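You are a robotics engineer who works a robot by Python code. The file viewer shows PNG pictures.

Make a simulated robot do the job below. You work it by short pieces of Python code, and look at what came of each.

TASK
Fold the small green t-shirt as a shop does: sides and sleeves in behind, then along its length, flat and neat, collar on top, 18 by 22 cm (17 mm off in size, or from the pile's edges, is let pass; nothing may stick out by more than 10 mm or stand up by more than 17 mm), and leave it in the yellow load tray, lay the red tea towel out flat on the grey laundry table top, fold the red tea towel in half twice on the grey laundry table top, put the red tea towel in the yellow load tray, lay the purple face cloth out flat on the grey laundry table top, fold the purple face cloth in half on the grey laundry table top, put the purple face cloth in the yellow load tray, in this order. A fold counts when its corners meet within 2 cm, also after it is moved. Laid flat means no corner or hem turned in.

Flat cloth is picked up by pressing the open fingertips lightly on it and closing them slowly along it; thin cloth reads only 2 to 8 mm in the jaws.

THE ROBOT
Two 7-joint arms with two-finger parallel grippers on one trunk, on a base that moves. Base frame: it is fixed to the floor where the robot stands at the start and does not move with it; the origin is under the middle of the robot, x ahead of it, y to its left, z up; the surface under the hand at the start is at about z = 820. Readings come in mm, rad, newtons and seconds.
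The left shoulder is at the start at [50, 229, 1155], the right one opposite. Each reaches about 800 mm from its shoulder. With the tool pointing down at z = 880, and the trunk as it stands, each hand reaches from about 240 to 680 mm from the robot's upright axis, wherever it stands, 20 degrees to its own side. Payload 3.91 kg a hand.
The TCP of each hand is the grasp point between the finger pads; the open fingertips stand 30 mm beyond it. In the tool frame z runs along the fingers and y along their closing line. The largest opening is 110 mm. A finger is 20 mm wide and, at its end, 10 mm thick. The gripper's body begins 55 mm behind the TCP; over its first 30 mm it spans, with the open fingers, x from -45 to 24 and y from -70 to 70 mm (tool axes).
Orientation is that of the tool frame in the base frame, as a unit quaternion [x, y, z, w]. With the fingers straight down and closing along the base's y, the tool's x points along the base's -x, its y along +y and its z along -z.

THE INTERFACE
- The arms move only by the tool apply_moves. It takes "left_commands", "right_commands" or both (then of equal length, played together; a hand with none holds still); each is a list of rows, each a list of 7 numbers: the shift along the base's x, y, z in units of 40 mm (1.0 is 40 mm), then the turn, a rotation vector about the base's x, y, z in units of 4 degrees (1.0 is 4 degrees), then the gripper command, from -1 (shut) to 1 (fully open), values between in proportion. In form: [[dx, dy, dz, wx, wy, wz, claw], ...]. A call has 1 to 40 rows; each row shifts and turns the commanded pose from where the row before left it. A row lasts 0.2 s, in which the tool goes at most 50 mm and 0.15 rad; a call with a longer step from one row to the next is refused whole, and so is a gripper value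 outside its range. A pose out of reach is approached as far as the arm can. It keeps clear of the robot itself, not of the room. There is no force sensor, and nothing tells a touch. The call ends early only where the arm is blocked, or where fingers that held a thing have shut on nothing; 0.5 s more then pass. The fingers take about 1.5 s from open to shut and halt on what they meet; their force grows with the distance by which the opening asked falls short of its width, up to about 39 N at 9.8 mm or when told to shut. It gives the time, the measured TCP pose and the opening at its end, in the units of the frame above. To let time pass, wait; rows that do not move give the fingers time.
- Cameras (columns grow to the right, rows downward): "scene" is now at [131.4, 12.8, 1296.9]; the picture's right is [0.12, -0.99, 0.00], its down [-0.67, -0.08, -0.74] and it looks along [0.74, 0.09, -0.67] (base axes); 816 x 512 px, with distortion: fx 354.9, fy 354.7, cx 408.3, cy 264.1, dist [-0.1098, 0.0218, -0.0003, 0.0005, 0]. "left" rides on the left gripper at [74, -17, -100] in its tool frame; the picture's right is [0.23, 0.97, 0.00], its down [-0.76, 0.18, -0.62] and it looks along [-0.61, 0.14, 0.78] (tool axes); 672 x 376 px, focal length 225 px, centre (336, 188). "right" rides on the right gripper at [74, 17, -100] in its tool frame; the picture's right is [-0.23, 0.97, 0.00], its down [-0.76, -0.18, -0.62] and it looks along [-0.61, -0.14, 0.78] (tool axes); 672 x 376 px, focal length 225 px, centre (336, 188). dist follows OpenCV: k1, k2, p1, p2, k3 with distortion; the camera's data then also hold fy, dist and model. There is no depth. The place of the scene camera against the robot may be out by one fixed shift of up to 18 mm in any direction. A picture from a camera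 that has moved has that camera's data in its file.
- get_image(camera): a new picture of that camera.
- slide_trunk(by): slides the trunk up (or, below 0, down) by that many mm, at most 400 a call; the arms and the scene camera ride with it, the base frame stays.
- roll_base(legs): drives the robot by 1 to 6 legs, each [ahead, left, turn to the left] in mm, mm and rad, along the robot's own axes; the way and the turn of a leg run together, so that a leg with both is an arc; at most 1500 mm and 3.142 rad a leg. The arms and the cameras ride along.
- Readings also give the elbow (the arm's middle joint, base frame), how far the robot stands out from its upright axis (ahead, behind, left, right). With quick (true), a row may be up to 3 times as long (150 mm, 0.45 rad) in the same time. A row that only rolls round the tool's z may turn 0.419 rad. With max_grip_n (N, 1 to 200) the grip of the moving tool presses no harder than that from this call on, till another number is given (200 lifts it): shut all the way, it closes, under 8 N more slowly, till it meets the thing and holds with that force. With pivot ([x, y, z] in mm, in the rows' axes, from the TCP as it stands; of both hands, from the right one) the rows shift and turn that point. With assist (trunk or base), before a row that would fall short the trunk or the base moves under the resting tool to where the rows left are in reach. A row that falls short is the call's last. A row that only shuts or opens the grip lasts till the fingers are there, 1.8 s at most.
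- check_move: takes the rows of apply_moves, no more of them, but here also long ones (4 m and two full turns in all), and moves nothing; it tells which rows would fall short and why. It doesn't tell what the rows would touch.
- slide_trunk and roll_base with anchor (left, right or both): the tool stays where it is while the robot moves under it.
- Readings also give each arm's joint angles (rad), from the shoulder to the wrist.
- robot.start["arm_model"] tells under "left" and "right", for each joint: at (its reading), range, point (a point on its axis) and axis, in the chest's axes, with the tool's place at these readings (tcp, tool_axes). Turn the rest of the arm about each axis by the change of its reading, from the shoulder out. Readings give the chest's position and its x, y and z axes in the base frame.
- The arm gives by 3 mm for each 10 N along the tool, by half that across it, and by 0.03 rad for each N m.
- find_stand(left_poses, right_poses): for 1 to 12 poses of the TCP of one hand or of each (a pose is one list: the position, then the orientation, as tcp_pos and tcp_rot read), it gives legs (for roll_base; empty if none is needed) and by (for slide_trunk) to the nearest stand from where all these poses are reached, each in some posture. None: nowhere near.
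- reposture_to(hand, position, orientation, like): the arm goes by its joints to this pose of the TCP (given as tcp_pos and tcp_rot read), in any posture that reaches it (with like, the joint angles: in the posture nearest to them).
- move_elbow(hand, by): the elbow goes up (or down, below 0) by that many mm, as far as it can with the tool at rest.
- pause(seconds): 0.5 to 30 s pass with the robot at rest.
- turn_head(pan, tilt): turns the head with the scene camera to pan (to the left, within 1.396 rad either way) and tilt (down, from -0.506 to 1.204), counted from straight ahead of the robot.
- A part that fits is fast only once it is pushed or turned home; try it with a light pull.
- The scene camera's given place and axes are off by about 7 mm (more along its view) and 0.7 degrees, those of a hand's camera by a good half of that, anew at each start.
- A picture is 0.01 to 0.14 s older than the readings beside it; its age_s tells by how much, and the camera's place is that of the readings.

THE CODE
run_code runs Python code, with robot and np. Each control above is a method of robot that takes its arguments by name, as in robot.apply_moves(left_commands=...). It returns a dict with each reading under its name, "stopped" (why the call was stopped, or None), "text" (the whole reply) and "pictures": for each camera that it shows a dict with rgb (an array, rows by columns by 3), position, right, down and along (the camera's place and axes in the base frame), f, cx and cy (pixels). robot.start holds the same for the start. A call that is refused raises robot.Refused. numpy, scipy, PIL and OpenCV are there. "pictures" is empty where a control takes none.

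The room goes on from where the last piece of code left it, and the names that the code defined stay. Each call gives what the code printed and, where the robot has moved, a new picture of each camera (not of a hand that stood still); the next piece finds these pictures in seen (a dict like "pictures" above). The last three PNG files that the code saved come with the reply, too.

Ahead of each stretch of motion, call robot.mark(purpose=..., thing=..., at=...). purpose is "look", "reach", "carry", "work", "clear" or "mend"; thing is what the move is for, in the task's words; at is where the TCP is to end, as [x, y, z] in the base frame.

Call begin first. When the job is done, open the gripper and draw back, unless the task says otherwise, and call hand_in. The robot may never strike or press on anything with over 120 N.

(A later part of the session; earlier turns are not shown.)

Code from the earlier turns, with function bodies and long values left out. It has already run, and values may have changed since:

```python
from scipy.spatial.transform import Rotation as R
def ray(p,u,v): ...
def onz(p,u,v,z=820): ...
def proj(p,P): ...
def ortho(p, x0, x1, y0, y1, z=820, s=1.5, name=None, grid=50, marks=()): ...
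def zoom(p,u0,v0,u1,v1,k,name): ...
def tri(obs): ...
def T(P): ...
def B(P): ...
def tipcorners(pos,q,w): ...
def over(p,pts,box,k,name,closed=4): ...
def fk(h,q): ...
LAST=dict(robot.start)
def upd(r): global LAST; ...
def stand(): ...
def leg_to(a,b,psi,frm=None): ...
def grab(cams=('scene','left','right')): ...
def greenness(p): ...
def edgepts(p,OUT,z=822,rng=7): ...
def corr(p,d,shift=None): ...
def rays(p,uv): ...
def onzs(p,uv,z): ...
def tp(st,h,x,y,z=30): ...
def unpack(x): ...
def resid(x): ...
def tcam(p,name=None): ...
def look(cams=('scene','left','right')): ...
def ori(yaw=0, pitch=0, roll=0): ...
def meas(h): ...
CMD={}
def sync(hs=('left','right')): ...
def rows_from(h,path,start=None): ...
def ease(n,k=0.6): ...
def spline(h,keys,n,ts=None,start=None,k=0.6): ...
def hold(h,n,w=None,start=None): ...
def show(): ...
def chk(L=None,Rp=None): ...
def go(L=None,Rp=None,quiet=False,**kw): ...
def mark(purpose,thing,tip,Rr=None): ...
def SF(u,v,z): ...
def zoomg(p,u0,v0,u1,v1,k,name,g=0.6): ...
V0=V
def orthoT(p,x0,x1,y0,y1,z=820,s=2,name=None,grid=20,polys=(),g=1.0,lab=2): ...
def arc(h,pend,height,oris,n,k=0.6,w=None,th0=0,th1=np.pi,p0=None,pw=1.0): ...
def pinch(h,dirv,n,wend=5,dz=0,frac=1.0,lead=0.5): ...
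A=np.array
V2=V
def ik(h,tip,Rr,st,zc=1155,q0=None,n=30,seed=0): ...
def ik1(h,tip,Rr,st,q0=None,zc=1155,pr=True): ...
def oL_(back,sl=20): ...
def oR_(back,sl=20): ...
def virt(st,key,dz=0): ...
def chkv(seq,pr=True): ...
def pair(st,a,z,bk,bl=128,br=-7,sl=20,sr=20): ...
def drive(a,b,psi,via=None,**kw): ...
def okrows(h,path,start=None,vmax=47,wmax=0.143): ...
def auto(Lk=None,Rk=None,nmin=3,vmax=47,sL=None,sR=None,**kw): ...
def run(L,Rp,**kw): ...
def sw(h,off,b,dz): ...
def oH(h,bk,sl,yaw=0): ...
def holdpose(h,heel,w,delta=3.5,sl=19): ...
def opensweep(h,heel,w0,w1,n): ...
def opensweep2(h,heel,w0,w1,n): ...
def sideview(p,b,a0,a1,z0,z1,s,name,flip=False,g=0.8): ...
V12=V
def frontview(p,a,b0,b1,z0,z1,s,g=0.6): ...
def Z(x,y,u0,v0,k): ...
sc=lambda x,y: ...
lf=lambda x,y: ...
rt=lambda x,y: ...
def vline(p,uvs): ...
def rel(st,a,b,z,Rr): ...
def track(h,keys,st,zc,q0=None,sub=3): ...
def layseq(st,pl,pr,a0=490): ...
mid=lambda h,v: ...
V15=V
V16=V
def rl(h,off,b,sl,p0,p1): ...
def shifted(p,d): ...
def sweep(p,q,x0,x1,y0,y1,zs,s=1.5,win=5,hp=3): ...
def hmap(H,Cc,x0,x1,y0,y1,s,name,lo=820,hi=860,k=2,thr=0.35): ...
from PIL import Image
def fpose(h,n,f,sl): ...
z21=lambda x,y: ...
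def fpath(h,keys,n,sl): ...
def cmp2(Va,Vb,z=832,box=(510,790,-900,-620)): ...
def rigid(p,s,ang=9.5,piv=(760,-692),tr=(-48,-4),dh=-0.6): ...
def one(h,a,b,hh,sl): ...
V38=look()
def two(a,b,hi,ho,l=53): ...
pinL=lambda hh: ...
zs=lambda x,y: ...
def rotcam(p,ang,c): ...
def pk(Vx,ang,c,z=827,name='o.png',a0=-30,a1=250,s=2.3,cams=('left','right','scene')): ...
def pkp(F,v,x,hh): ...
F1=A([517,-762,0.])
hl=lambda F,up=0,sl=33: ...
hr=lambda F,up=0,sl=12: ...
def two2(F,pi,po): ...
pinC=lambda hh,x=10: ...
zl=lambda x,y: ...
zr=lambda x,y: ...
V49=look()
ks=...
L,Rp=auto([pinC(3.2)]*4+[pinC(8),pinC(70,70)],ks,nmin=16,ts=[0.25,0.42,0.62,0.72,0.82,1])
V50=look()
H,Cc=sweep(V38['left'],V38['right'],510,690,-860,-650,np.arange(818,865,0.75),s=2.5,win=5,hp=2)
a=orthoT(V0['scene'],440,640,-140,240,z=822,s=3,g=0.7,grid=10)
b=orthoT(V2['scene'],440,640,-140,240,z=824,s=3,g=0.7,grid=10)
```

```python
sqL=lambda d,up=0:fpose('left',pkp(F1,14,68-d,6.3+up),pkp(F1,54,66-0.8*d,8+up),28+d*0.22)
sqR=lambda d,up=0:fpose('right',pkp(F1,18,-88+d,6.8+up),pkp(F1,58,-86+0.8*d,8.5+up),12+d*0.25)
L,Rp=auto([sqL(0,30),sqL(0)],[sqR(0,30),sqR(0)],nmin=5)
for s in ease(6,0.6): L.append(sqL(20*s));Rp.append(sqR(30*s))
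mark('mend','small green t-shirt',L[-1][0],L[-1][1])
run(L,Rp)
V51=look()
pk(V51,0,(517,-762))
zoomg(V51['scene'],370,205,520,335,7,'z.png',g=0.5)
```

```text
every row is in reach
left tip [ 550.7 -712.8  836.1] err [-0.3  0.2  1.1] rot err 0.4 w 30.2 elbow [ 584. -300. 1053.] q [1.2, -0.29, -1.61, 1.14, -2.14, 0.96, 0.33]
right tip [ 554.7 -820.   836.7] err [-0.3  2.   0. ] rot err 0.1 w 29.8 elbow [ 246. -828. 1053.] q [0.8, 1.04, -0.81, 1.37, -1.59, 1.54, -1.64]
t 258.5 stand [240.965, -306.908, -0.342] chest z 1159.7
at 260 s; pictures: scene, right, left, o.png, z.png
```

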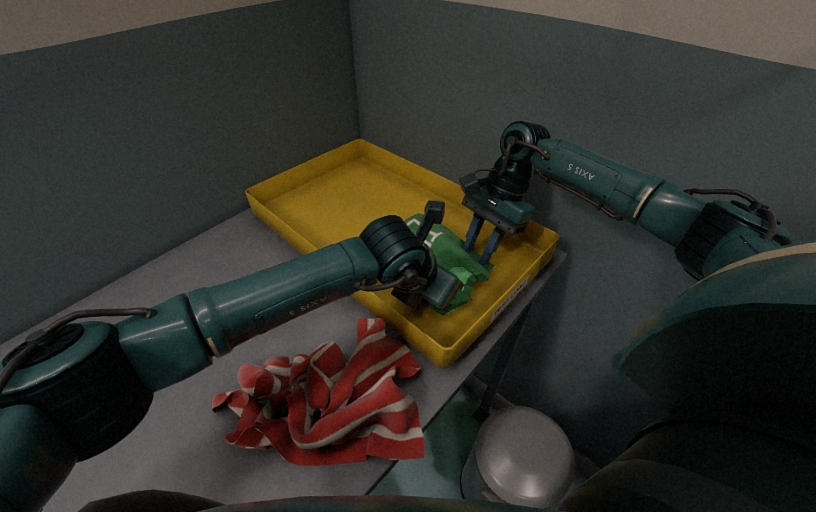

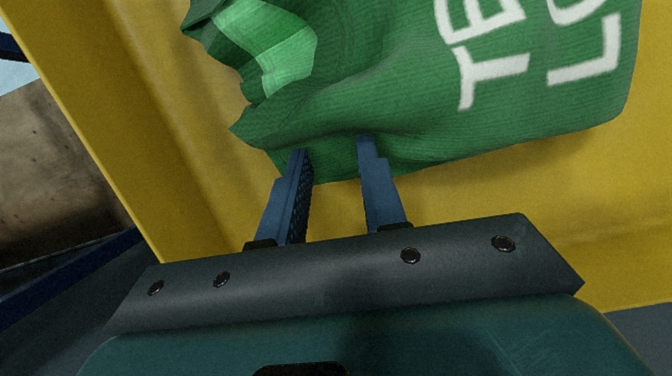

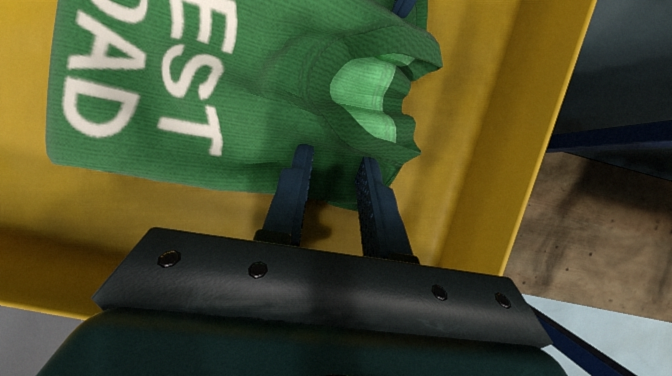

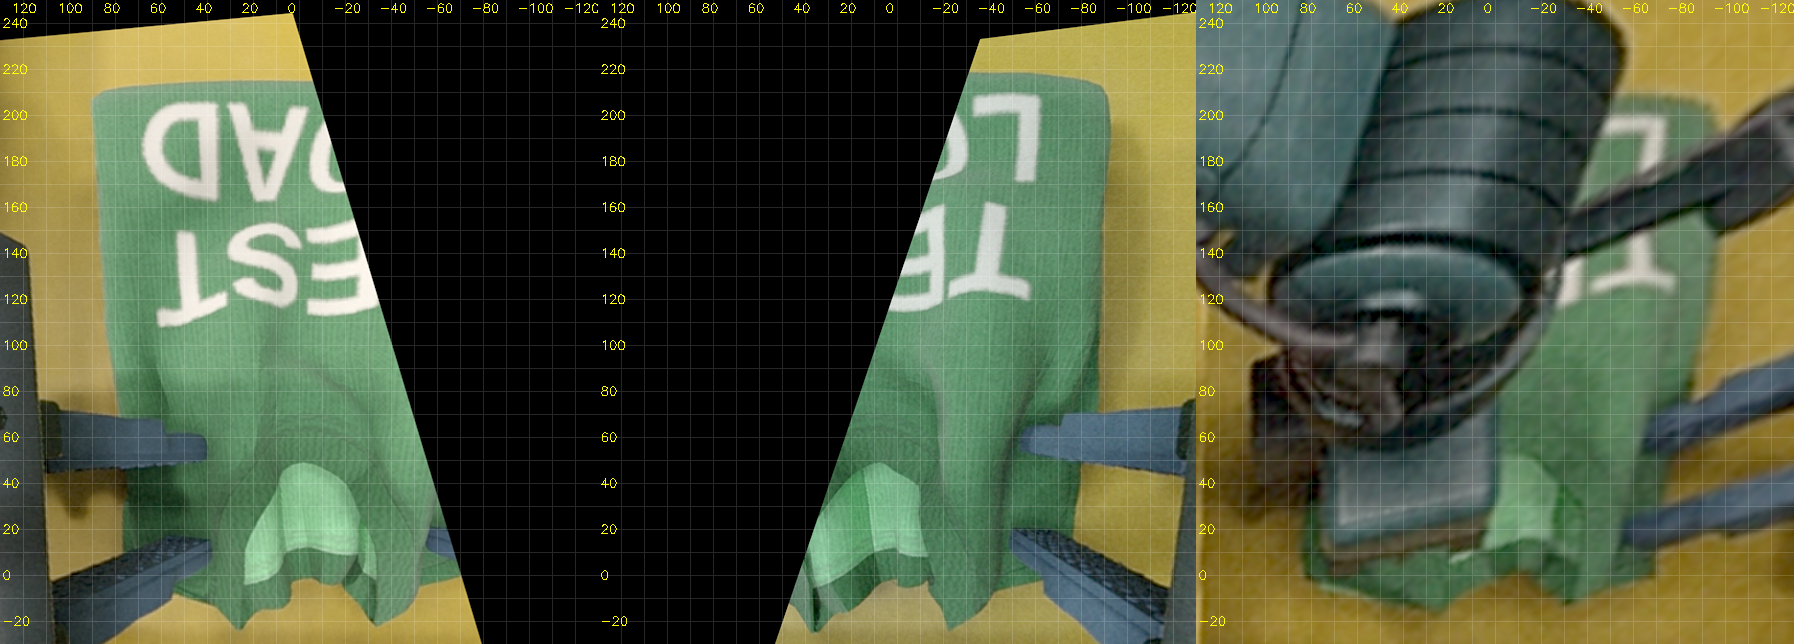

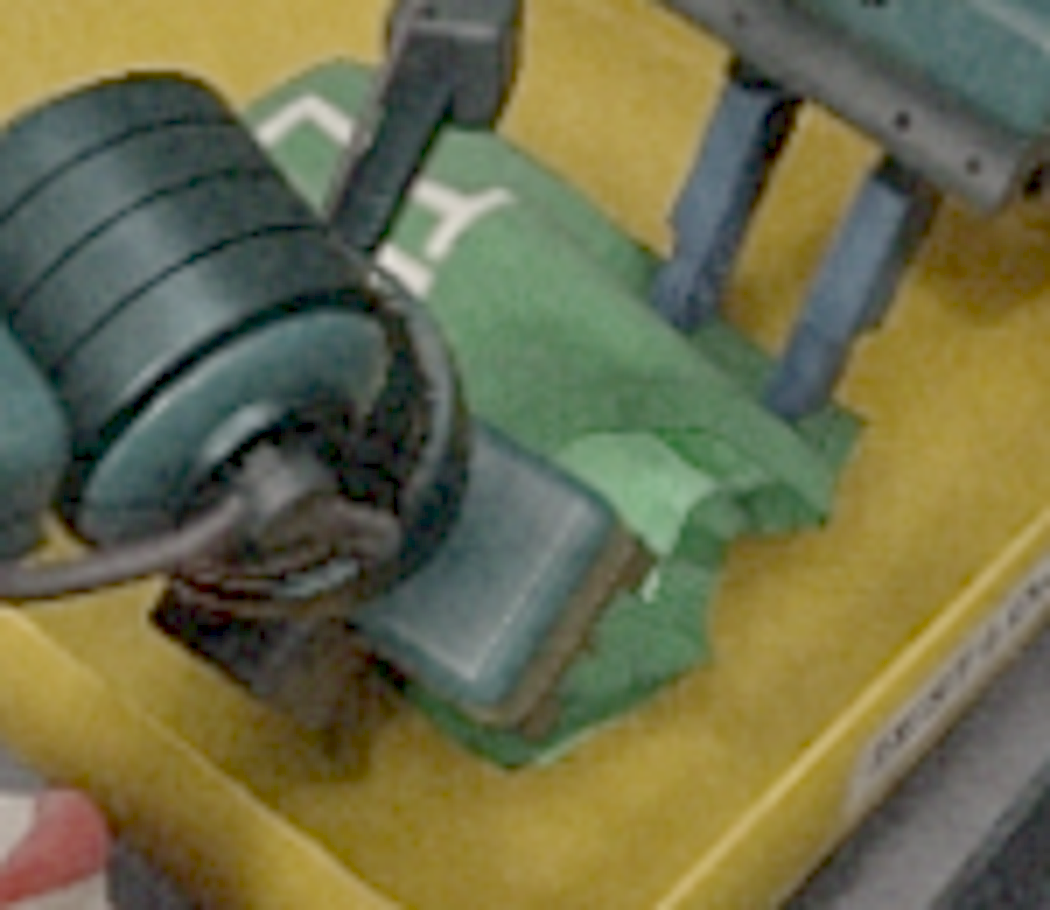

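```python
show()
```

```text
left tip [ 550.7 -712.8  836.1] err [-0.3  0.2  1.1] rot err 0.4 w 30.2 elbow [ 584. -300. 1053.] q [1.2, -0.29, -1.61, 1.14, -2.14, 0.96, 0.33]
right tip [ 554.7 -820.   836.7] err [-0.3  2.   0. ] rot err 0.1 w 29.8 elbow [ 246. -828. 1053.] q [0.8, 1.04, -0.81, 1.37, -1.59, 1.54, -1.64]
t 258.5 stand [240.965, -306.908, -0.342] chest z 1159.7
at 260 s; pictures: none, as the robot has not moved
```

```python
mark('clear','green t-shirt',sqL(0,80)[0],sqL(0,80)[1])
L,Rp=auto([sqL(20,22),sqL(0,80)],[sqR(30,22),sqR(10,80)],nmin=6)
run(L,Rp)
V52=look();pk(V52,0,(517,-762))
Image.fromarray(np.hstack([V52['left']['rgb'],V52['right']['rgb']])).save('h.png')
```

```text
every row is in reach
left tip [ 550.7 -694.8  914.6] err [-0.3  0.2  0.2] rot err 0.3 w 30.7 elbow [ 603. -296. 1097.] q [1.35, -0.25, -1.49, 1.24, -1.96, 1.15, 0.21]
right tip [ 554.9 -839.2  916. ] err [-0.1  0.8  0.1] rot err 0.3 w 29.8 elbow [ 255. -836. 1080.] q [0.98, 1.07, -0.8, 1.42, -1.62, 1.74, -1.67]
t 262.7 stand [240.965, -306.908, -0.344] chest z 1159.7
at 263 s; pictures: scene, right, left, o.png, h.png
```

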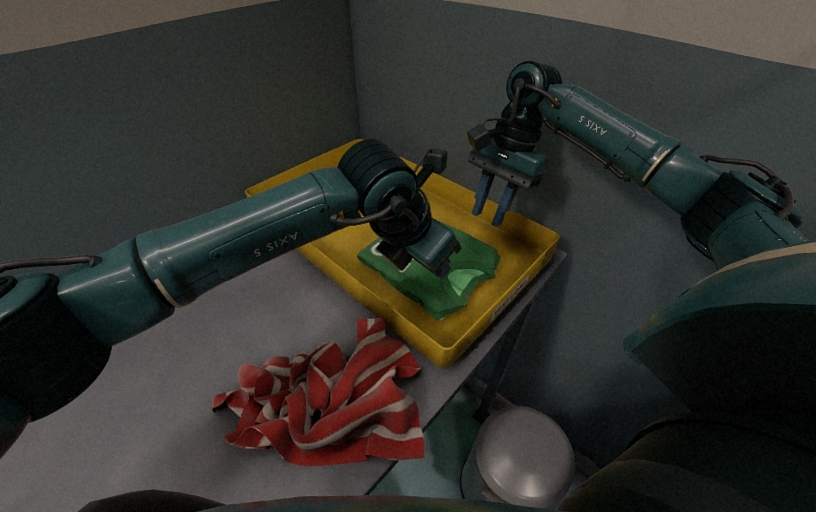

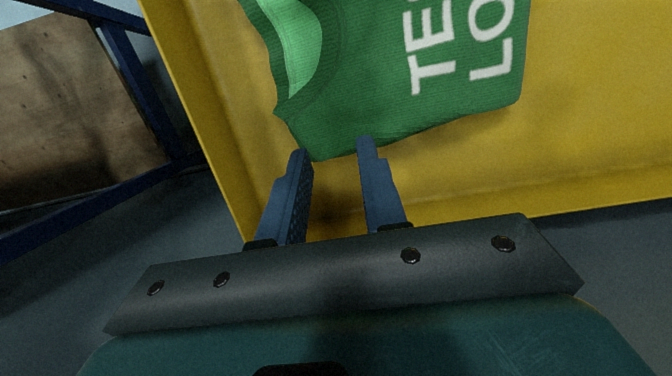

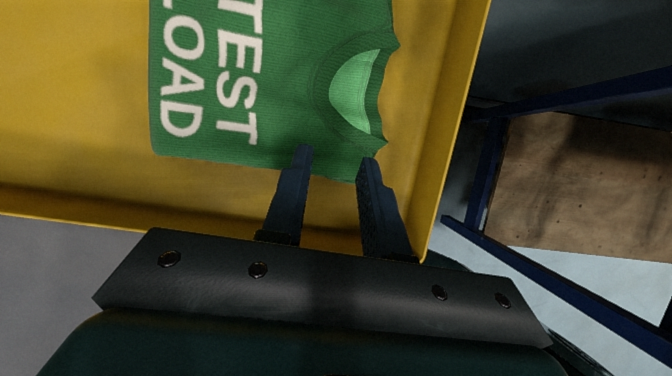

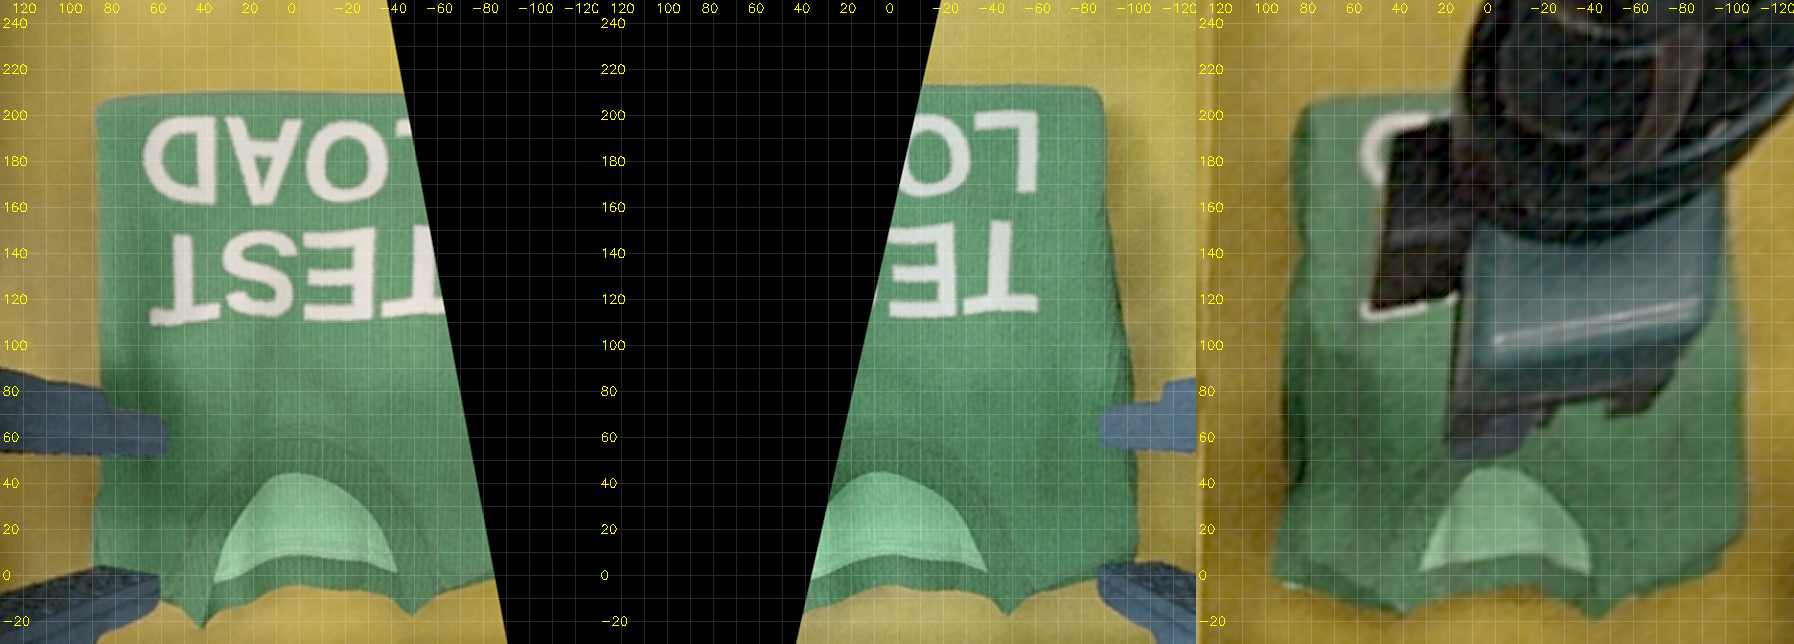

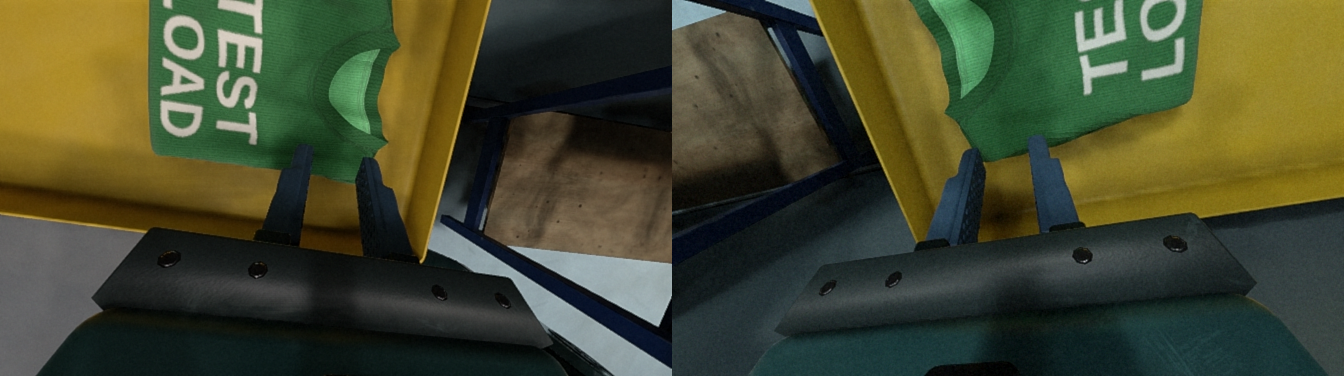

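```python
l=rotcam(V52['left'],0,(517,-762));r_=rotcam(V52['right'],0,(517,-762));sc=rotcam(V52['scene'],0,(517,-762))
H,Cc=sweep(l,r_,-40,230,-100,60,np.arange(818,870,1.0),s=1.5,win=5,hp=4)
hmap(H,Cc,-40,230,-100,60,1.5,'hm.png',k=2,thr=0.3)
zoomg(V52['scene'],340,200,520,340,6,'z.png')
zoomg(V52['left'],130,0,430,200,4,'z2.png')
```

```text
at 263 s; pictures: hm.png, z.png, z2.png
```

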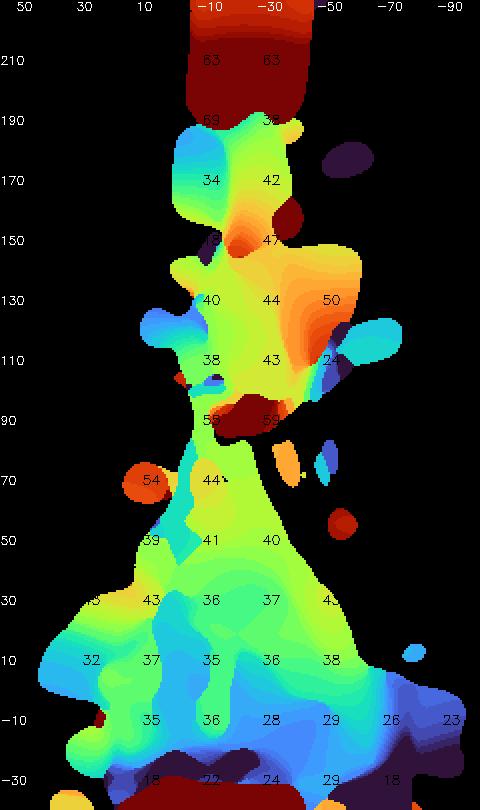

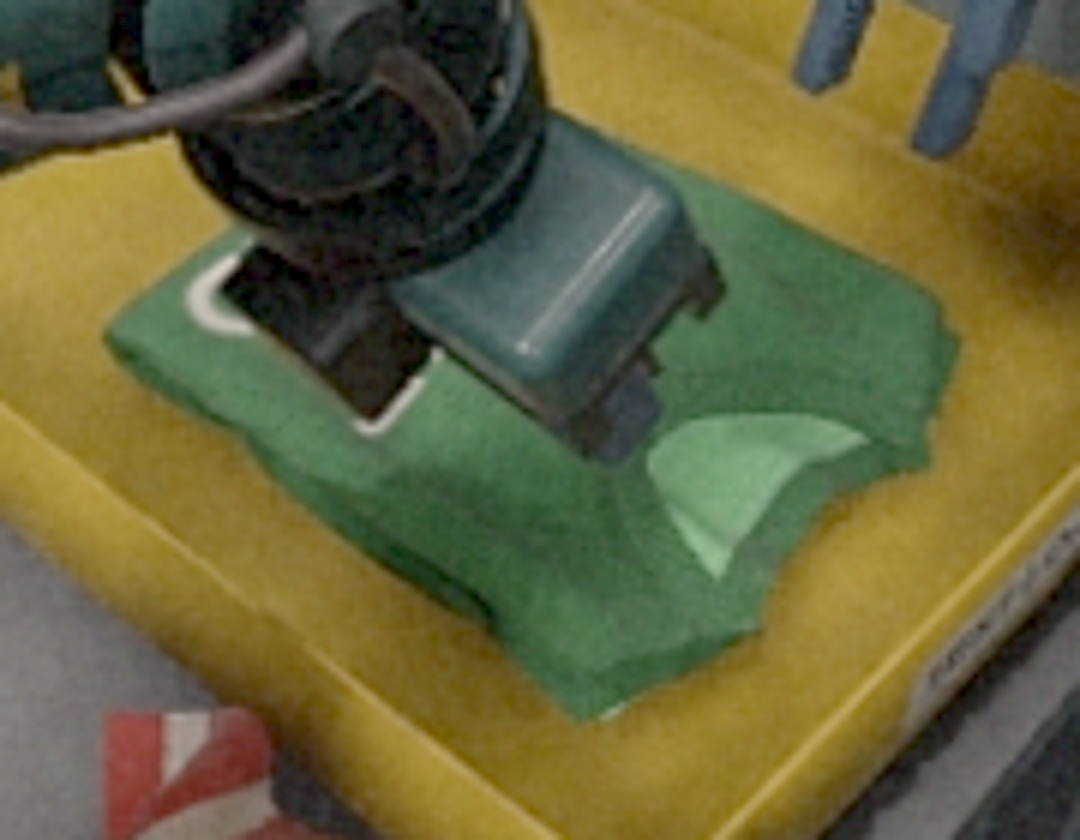

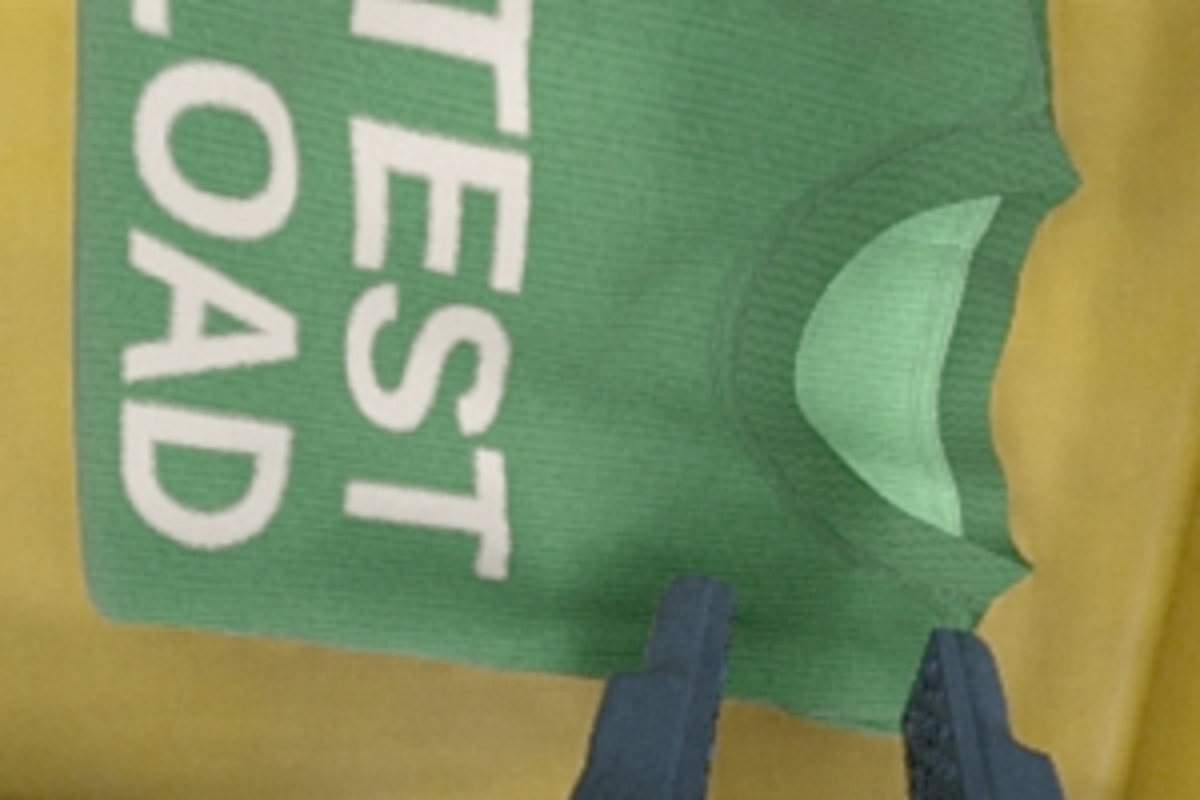

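```python
zoomg(V52['scene'],190,300,450,490,5,'z.png',g=0.65)
ims=[]
for nm in ['V12','V16','V19','V22','V52']:
    V=globals()[nm]
    for k in V:
        uv=proj(V[k],[550,-480,835])[0];d=np.linalg.norm(V[k]['position']-[550,-480,835])
        print(nm,k,np.round(V[k]['position']),np.round(uv),round(d))
orthoT(V52['scene'],380,740,-660,-300,z=825,s=3,name='o.png',g=0.65)
```

```text
V12 scene [ 124.   54. 1295.] [695. 289.] 823
V12 left [246. 125. 939.] [ 354. -408.] 685
V12 right [243. -11. 938.] [457. 449.] 569
V16 scene [ 328. -391. 1290.] [332. 385.] 515
V16 left [ 501. -622. 1275.] [360. 245.] 465
V16 right [ 483. -738. 1264.] [211. -31.] 505
V19 scene [ 328. -391. 1291.] [332. 385.] 515
V19 left [ 684. -677. 1070.] [455. 386.] 335
V19 right [ 682. -802. 1066.] [-113. -433.] 417
V22 scene [ 328. -391. 1290.] [332. 385.] 514
V22 left [ 687. -679. 1015.] [408. 406.] 301
V22 right [ 678. -780. 1005.] [ -682. -1615.] 368
V52 scene [ 328. -391. 1290.] [332. 385.] 514
V52 left [ 561. -706. 1061.] [304. 342.] 320
V52 right [ 566. -802. 1054.] [  80. -949.] 390
at 263 s; pictures: z.png, o.png
```

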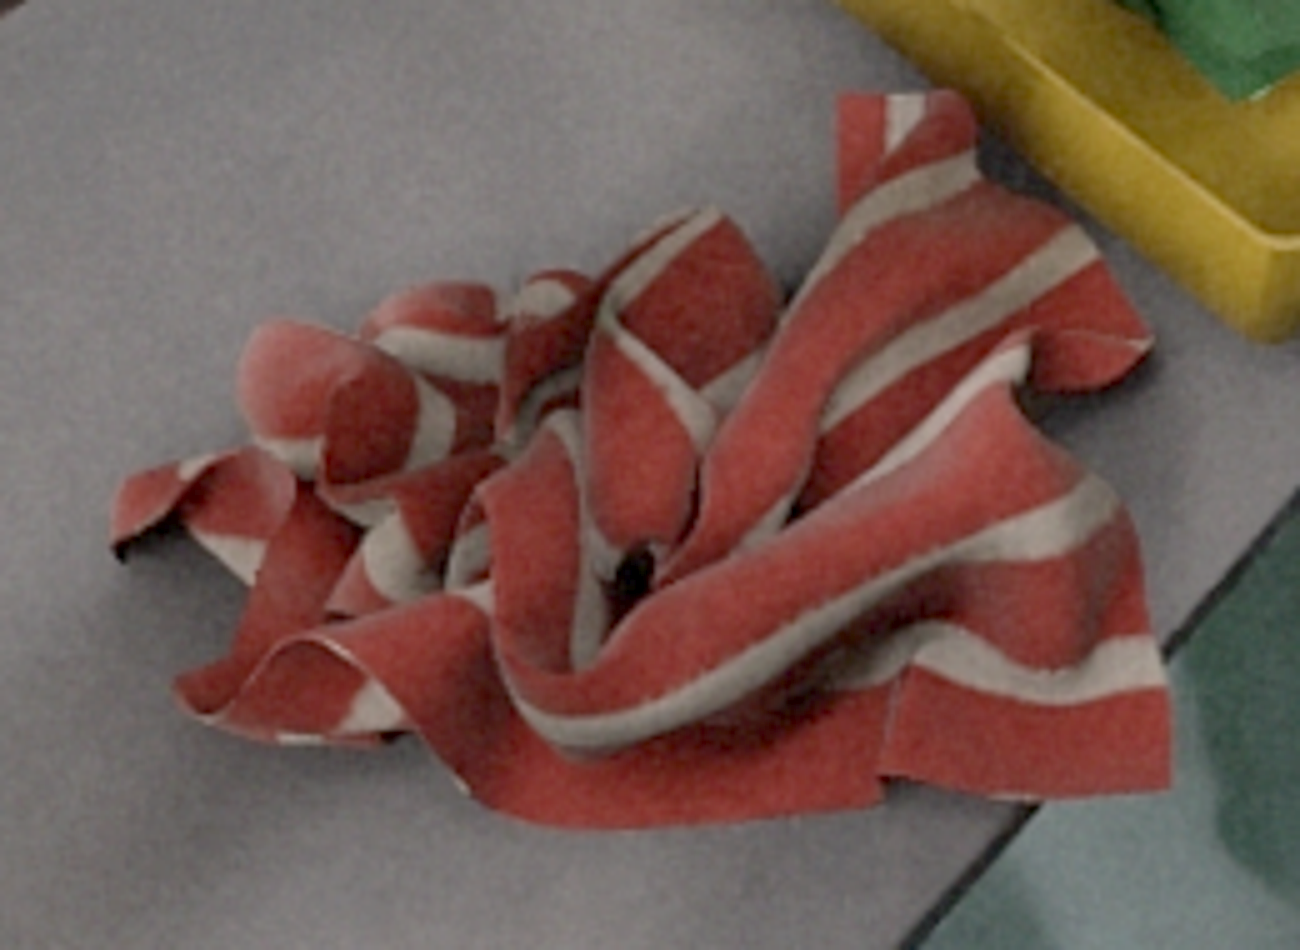

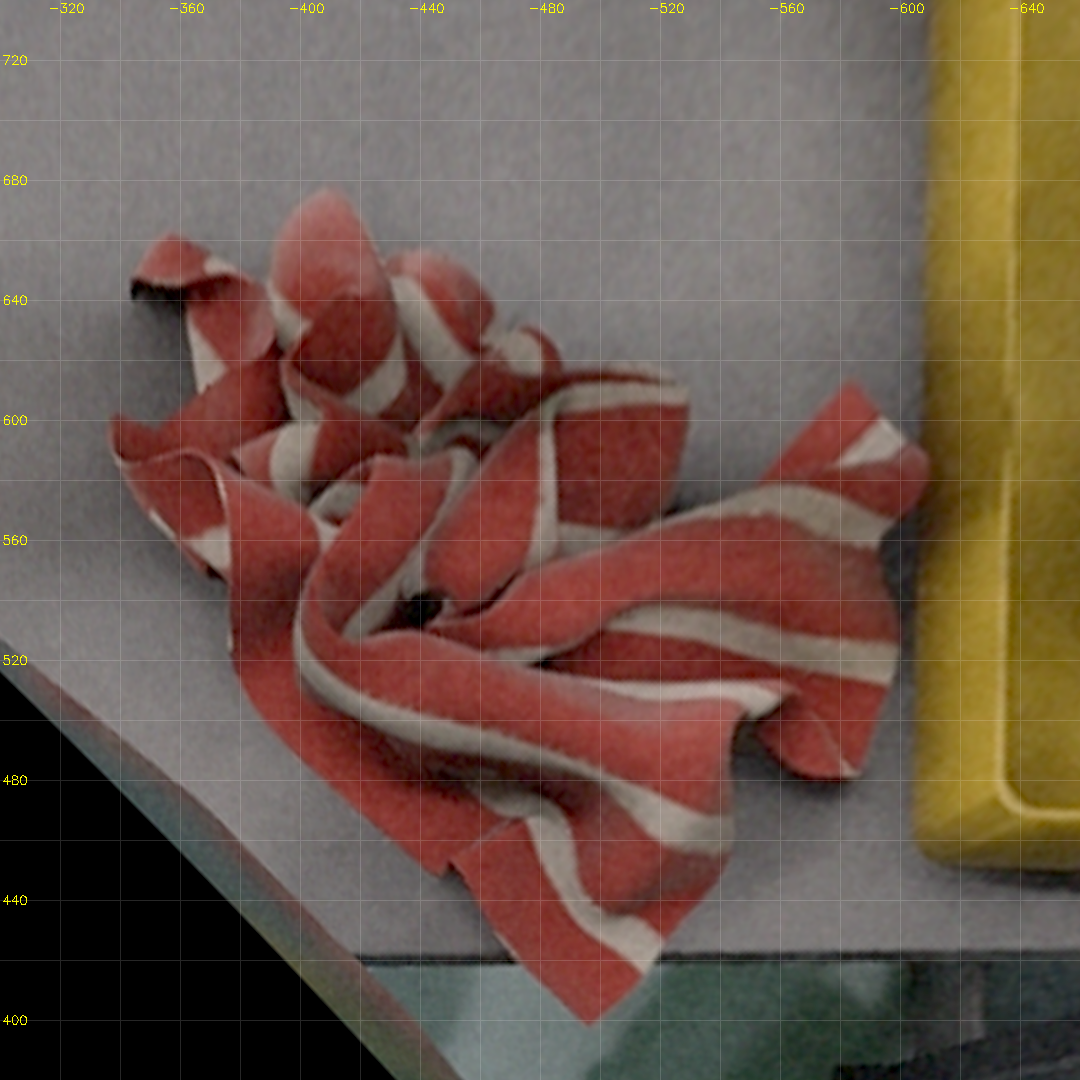

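```python
zoomg(V12['scene'],620,230,800,360,7,'z.png',g=0.65)
zoomg(V16['left'],260,170,470,330,6,'z2.png',g=0.65)
cands=[]
for nm in [k for k in globals() if k.startswith('V') and k[1:].isdigit()]:
    V=globals()[nm]
    if not isinstance(V,dict): continue
    for k in V:
        try:
            p=V[k];X=A([580,-380,835.]);uv=proj(p,X)[0];d=np.linalg.norm(p['position']-X)
            h,w=p['rgb'].shape[:2]
            if (X-p['position'])@p['along']>0 and 0<uv[0]<w and 0<uv[1]<(h if k=='scene' else 230): cands.append((round(d/p['f'],2),nm,k,np.round(p['position']).tolist(),np.round(uv).tolist()))
        except Exception as e: pass
seenp=set()
for c in sorted(cands):
    key=(c[2],tuple(np.round(A(c[3])/20)))
    if key in seenp: continue
    seenp.add(key);print(c)
```

```text
(np.float64(1.47), 'V16', 'scene', [328.0, -391.0, 1290.0], [258.0, 422.0])
(np.float64(1.47), 'V17', 'scene', [328.0, -391.0, 1291.0], [258.0, 422.0])
(np.float64(1.88), 'V1', 'right', [449.0, -65.0, 1086.0], [80.0, 222.0])
(np.float64(1.92), 'V0', 'scene', [319.0, 54.0, 1289.0], [695.0, 366.0])
(np.float64(2.15), 'V15', 'scene', [108.0, 7.0, 1290.0], [466.0, 213.0])
(np.float64(2.18), 'V15', 'right', [373.0, -266.0, 1265.0], [322.0, 217.0])
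(np.float64(2.19), 'V3', 'scene', [124.0, 54.0, 1290.0], [641.0, 276.0])
(np.float64(2.2), 'V10', 'scene', [124.0, 54.0, 1295.0], [640.0, 278.0])
(np.float64(2.43), 'V15', 'left', [350.0, -151.0, 1276.0], [369.0, 16.0])
at 263 s; pictures: z.png, z2.png
```

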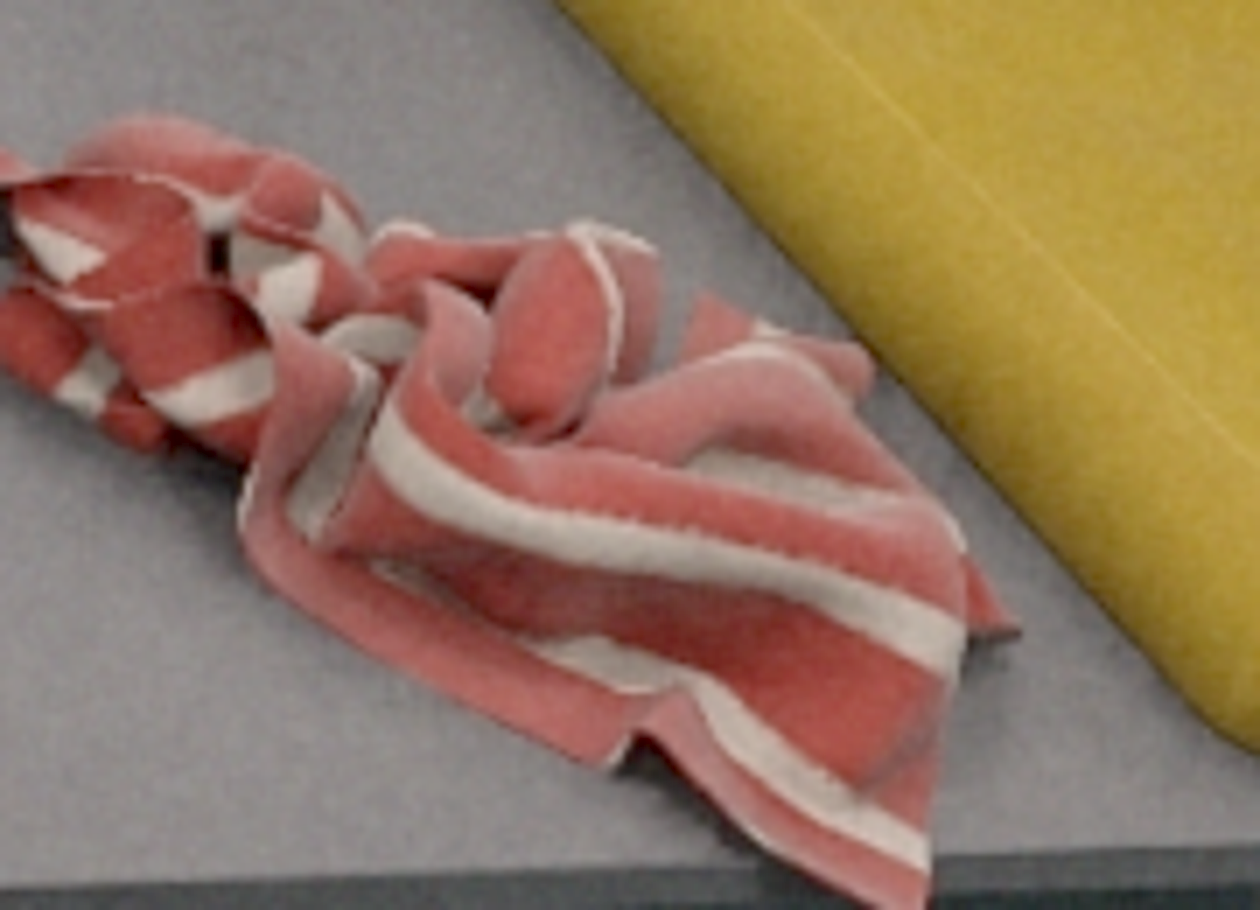

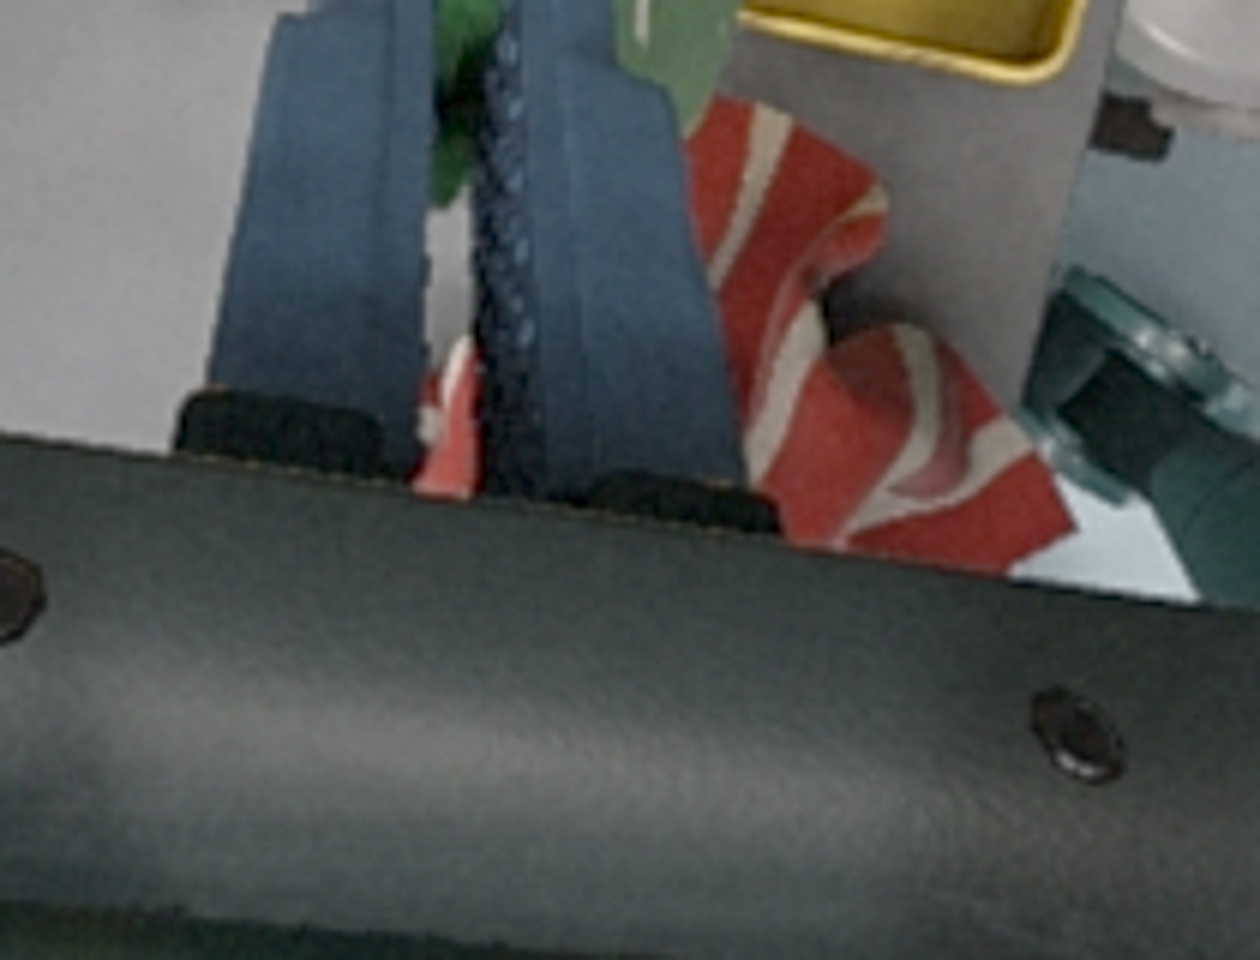

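```python
zoomg(V0['scene'],650,310,816,480,6,'z.png',g=0.65)
zoomg(V15['scene'],420,160,600,280,7,'z2.png',g=0.65)
a=orthoT(V0['scene'],380,740,-660,-300,z=825,s=2.4,g=0.65);b=orthoT(V12['scene'],380,740,-660,-300,z=825,s=2.4,g=0.65)
Image.fromarray(np.hstack([a,b])).save('o.png')
print(LAST.keys());print({k:LAST[k] for k in LAST if 'stand' in k or 'out' in k})
```

```text
dict_keys(['stopped', 'text', 't', 'left_tcp_pos', 'left_tcp_rot', 'left_grip_width', 'left_joint angles', 'left_elbow', 'right_tcp_pos', 'right_tcp_rot', 'right_grip_width', 'right_joint angles', 'right_elbow', 'trunk travel left (down, up)', 'robot x, y, heading', 'stands out', 'chest position', 'chest axes', 'head pan, tilt', 'pictures', 'arm_model', 'taken', "left joints allow a turn about the tool's z of", "right joints allow a turn about the tool's z of", 'stopped in leg 2'])
{'stands out': [540.0, 300.0, 300.0, 560.0], "left joints allow a turn about the tool's z of": [3.142, -2.967], "right joints allow a turn about the tool's z of": [4.712, -1.222]}
at 263 s; pictures: z.png, z2.png, o.png
```

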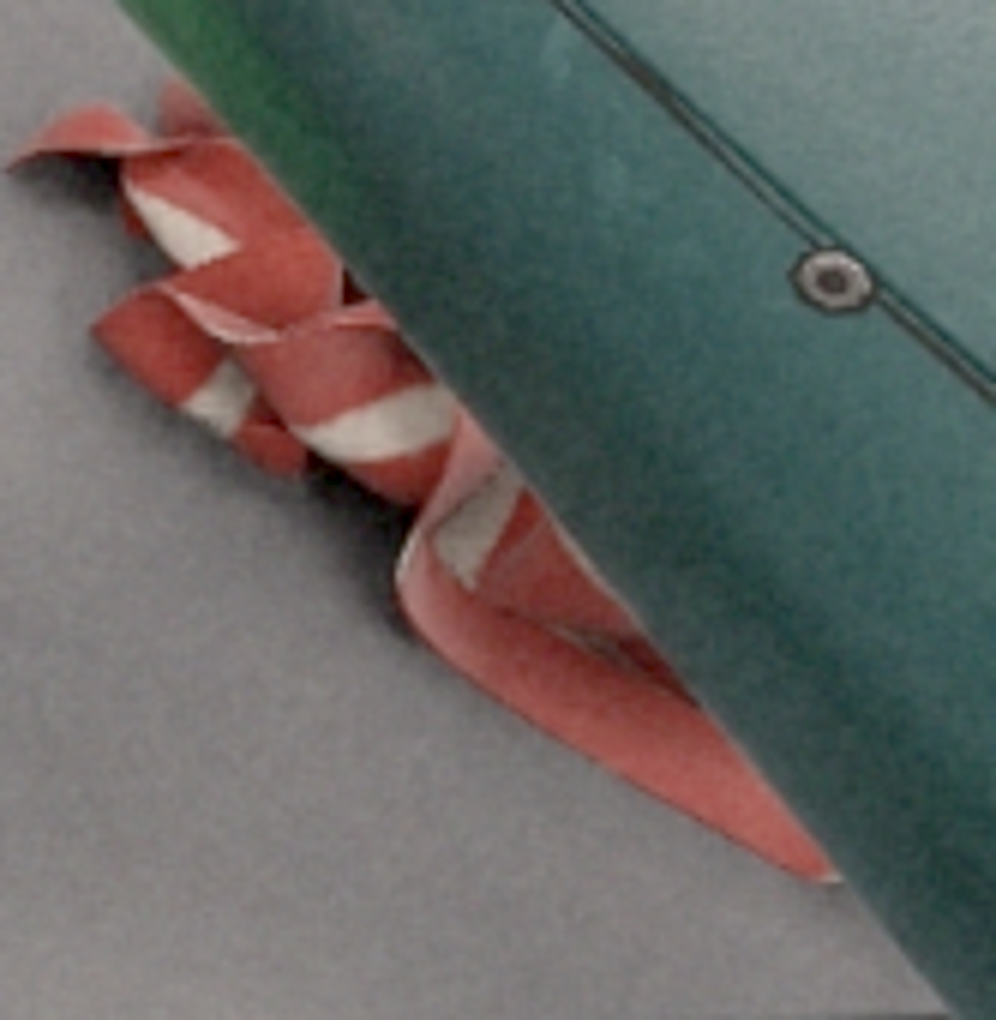

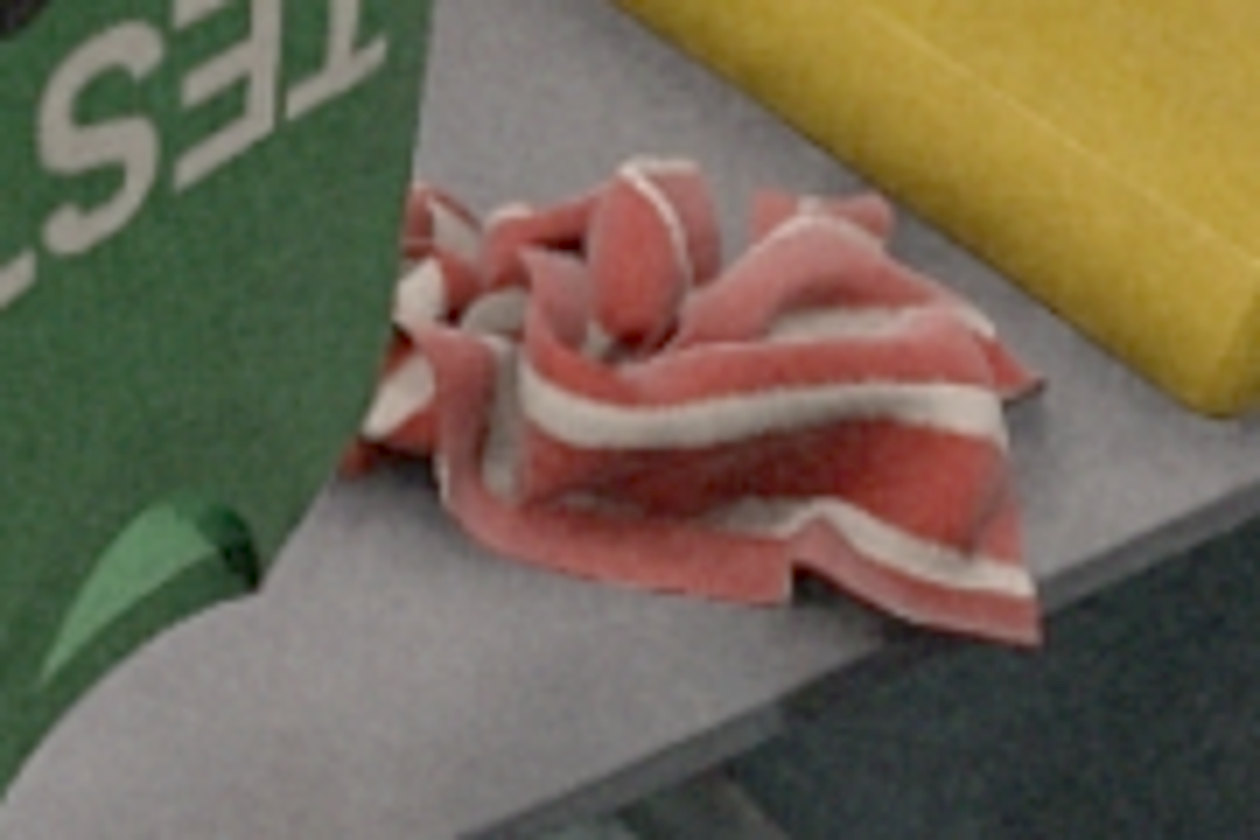

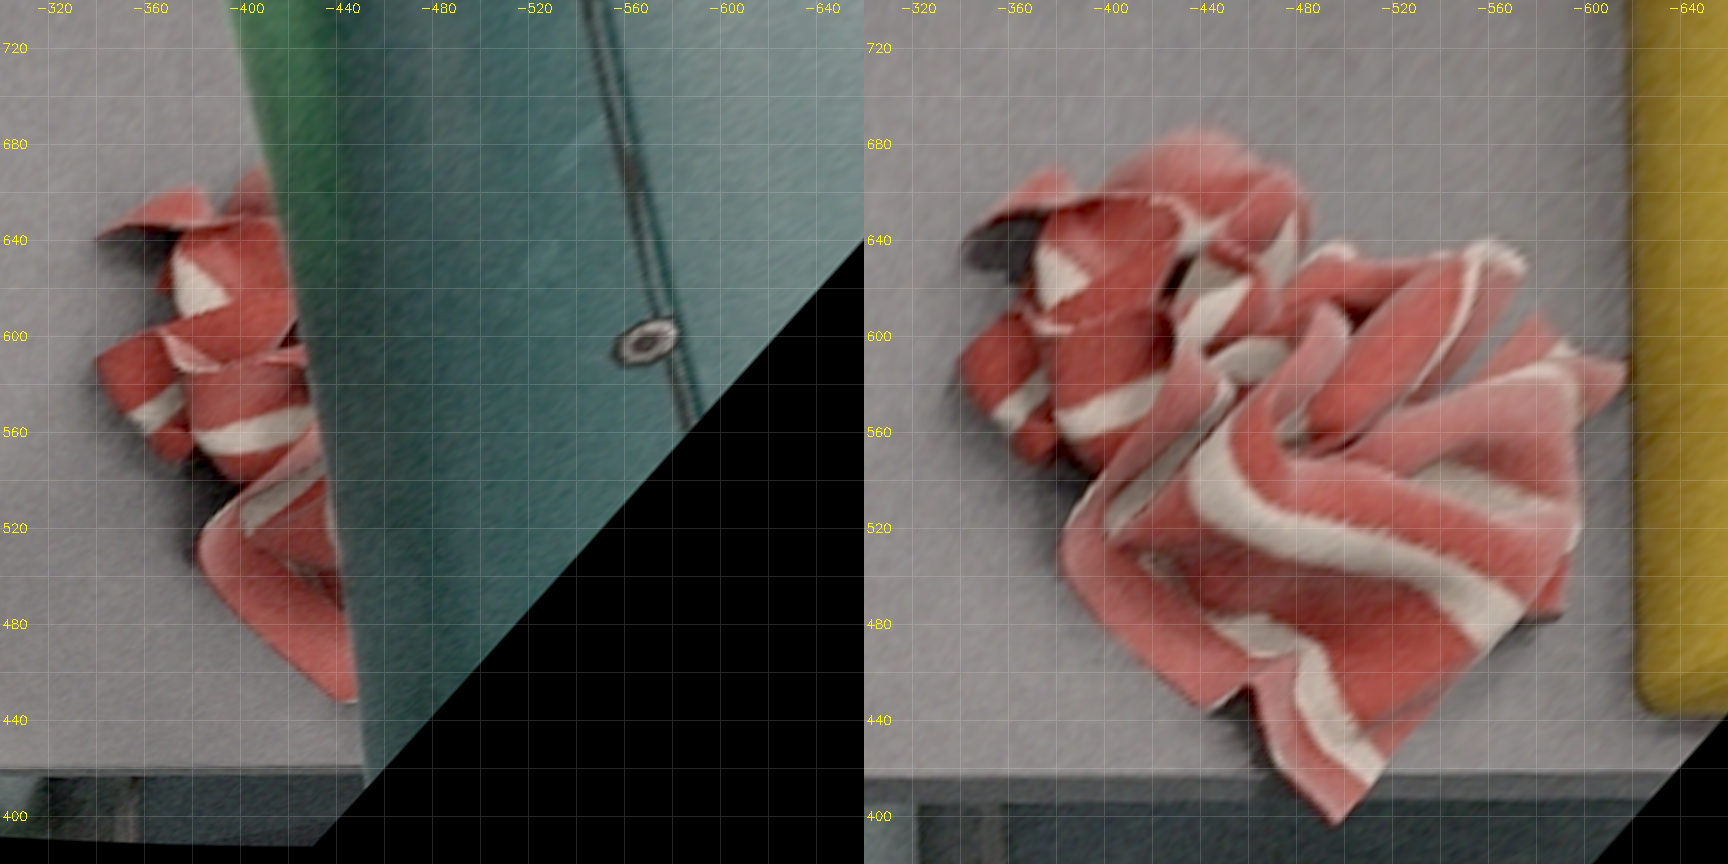

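```python
p=V52['scene'];q=V0['scene']
print('tip',tri([(p,*Z(122,560,190,300,5)),(q,*Z(8,170,650,310,6))]))
print('tip',tri([(p,*Z(112,540,190,300,5)),(q,*Z(8,170,650,310,6))]))
print('C1',tri([(p,*Z(1170,788,190,300,5)),(V15['scene'],*Z(1040,645,420,160,7))]))
print('C2',tri([(p,*Z(838,93,190,300,5)),(V15['scene'],*Z(758,190,420,160,7))]))
```

```text
tip (array([ 643.8, -343.8,  821. ]), [array([0.1, 0.2]), array([-0. , -0.2])])
tip (array([ 647.1, -344.8,  821.5]), [array([1.5, 1.9]), array([-0.2, -2. ])])
C1 (array([ 397.6, -496.4,  825. ]), [array([0.6, 0.1]), array([-0.4, -0.2])])
C2 (array([ 615.7, -586.3,  819.5]), [array([0.8, 0.3]), array([-0.5, -0.3])])
at 263 s; pictures: none, as the robot has not moved
```

```python
st=(100,-130,0)
cur=lambda h:virt_inv(h) if False else None
def here(st):
    # current hand poses as they will be after driving to stand st
    a,b,ps=stand();Rr=R.from_euler('z',np.radians(st[2])-ps)
    return {h:(Rr.apply(CMD[h][0]-[a,b,0])+[st[0],st[1],0],Rr*CMD[h][1],CMD[h][2]) for h in('left','right')}
hh=here(st);print({h:np.round(hh[h][0]) for h in hh})
seq=[(st,((600,-335,890),oH('left',-40,10,-15)),((385,-497,875),oH('right',-55,0,0))),
(st,((650,-360,830),oH('left',-45,0,-20)),((423,-497,828),oH('right',-60,0,0))),
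(st,((700,-200,1000),oH('left',-55,0,-20)),((550,-480,1000),oH('right',-60,0,20))),
(st,((850,90,1180),oH('left',-70,0,-25)),((850,-380,1180),oH('right',-70,0,40))),
(st,((650,90,950),oH('left',-60,0,-25)),((650,-380,950),oH('right',-60,0,40))),
(st,((460,90,832),oH('left',-50,0,-25)),((460,-380,832),oH('right',-50,0,40)))]
chkv(seq)
```

```text
{'left': array([ 523., -391.,  914.]), 'right': array([ 575., -526.,  916.])}
right hand would fall short: row 1, 2, 3, 6 (row 1: joint 4, 5 at its end (1 is at the shoulder); short by 33.0 mm and 0.157 rad; another posture of the arm reaches the last pose; with assist the robot looks for a place from which the rows are in reach)
at 263 s; pictures: scene
```

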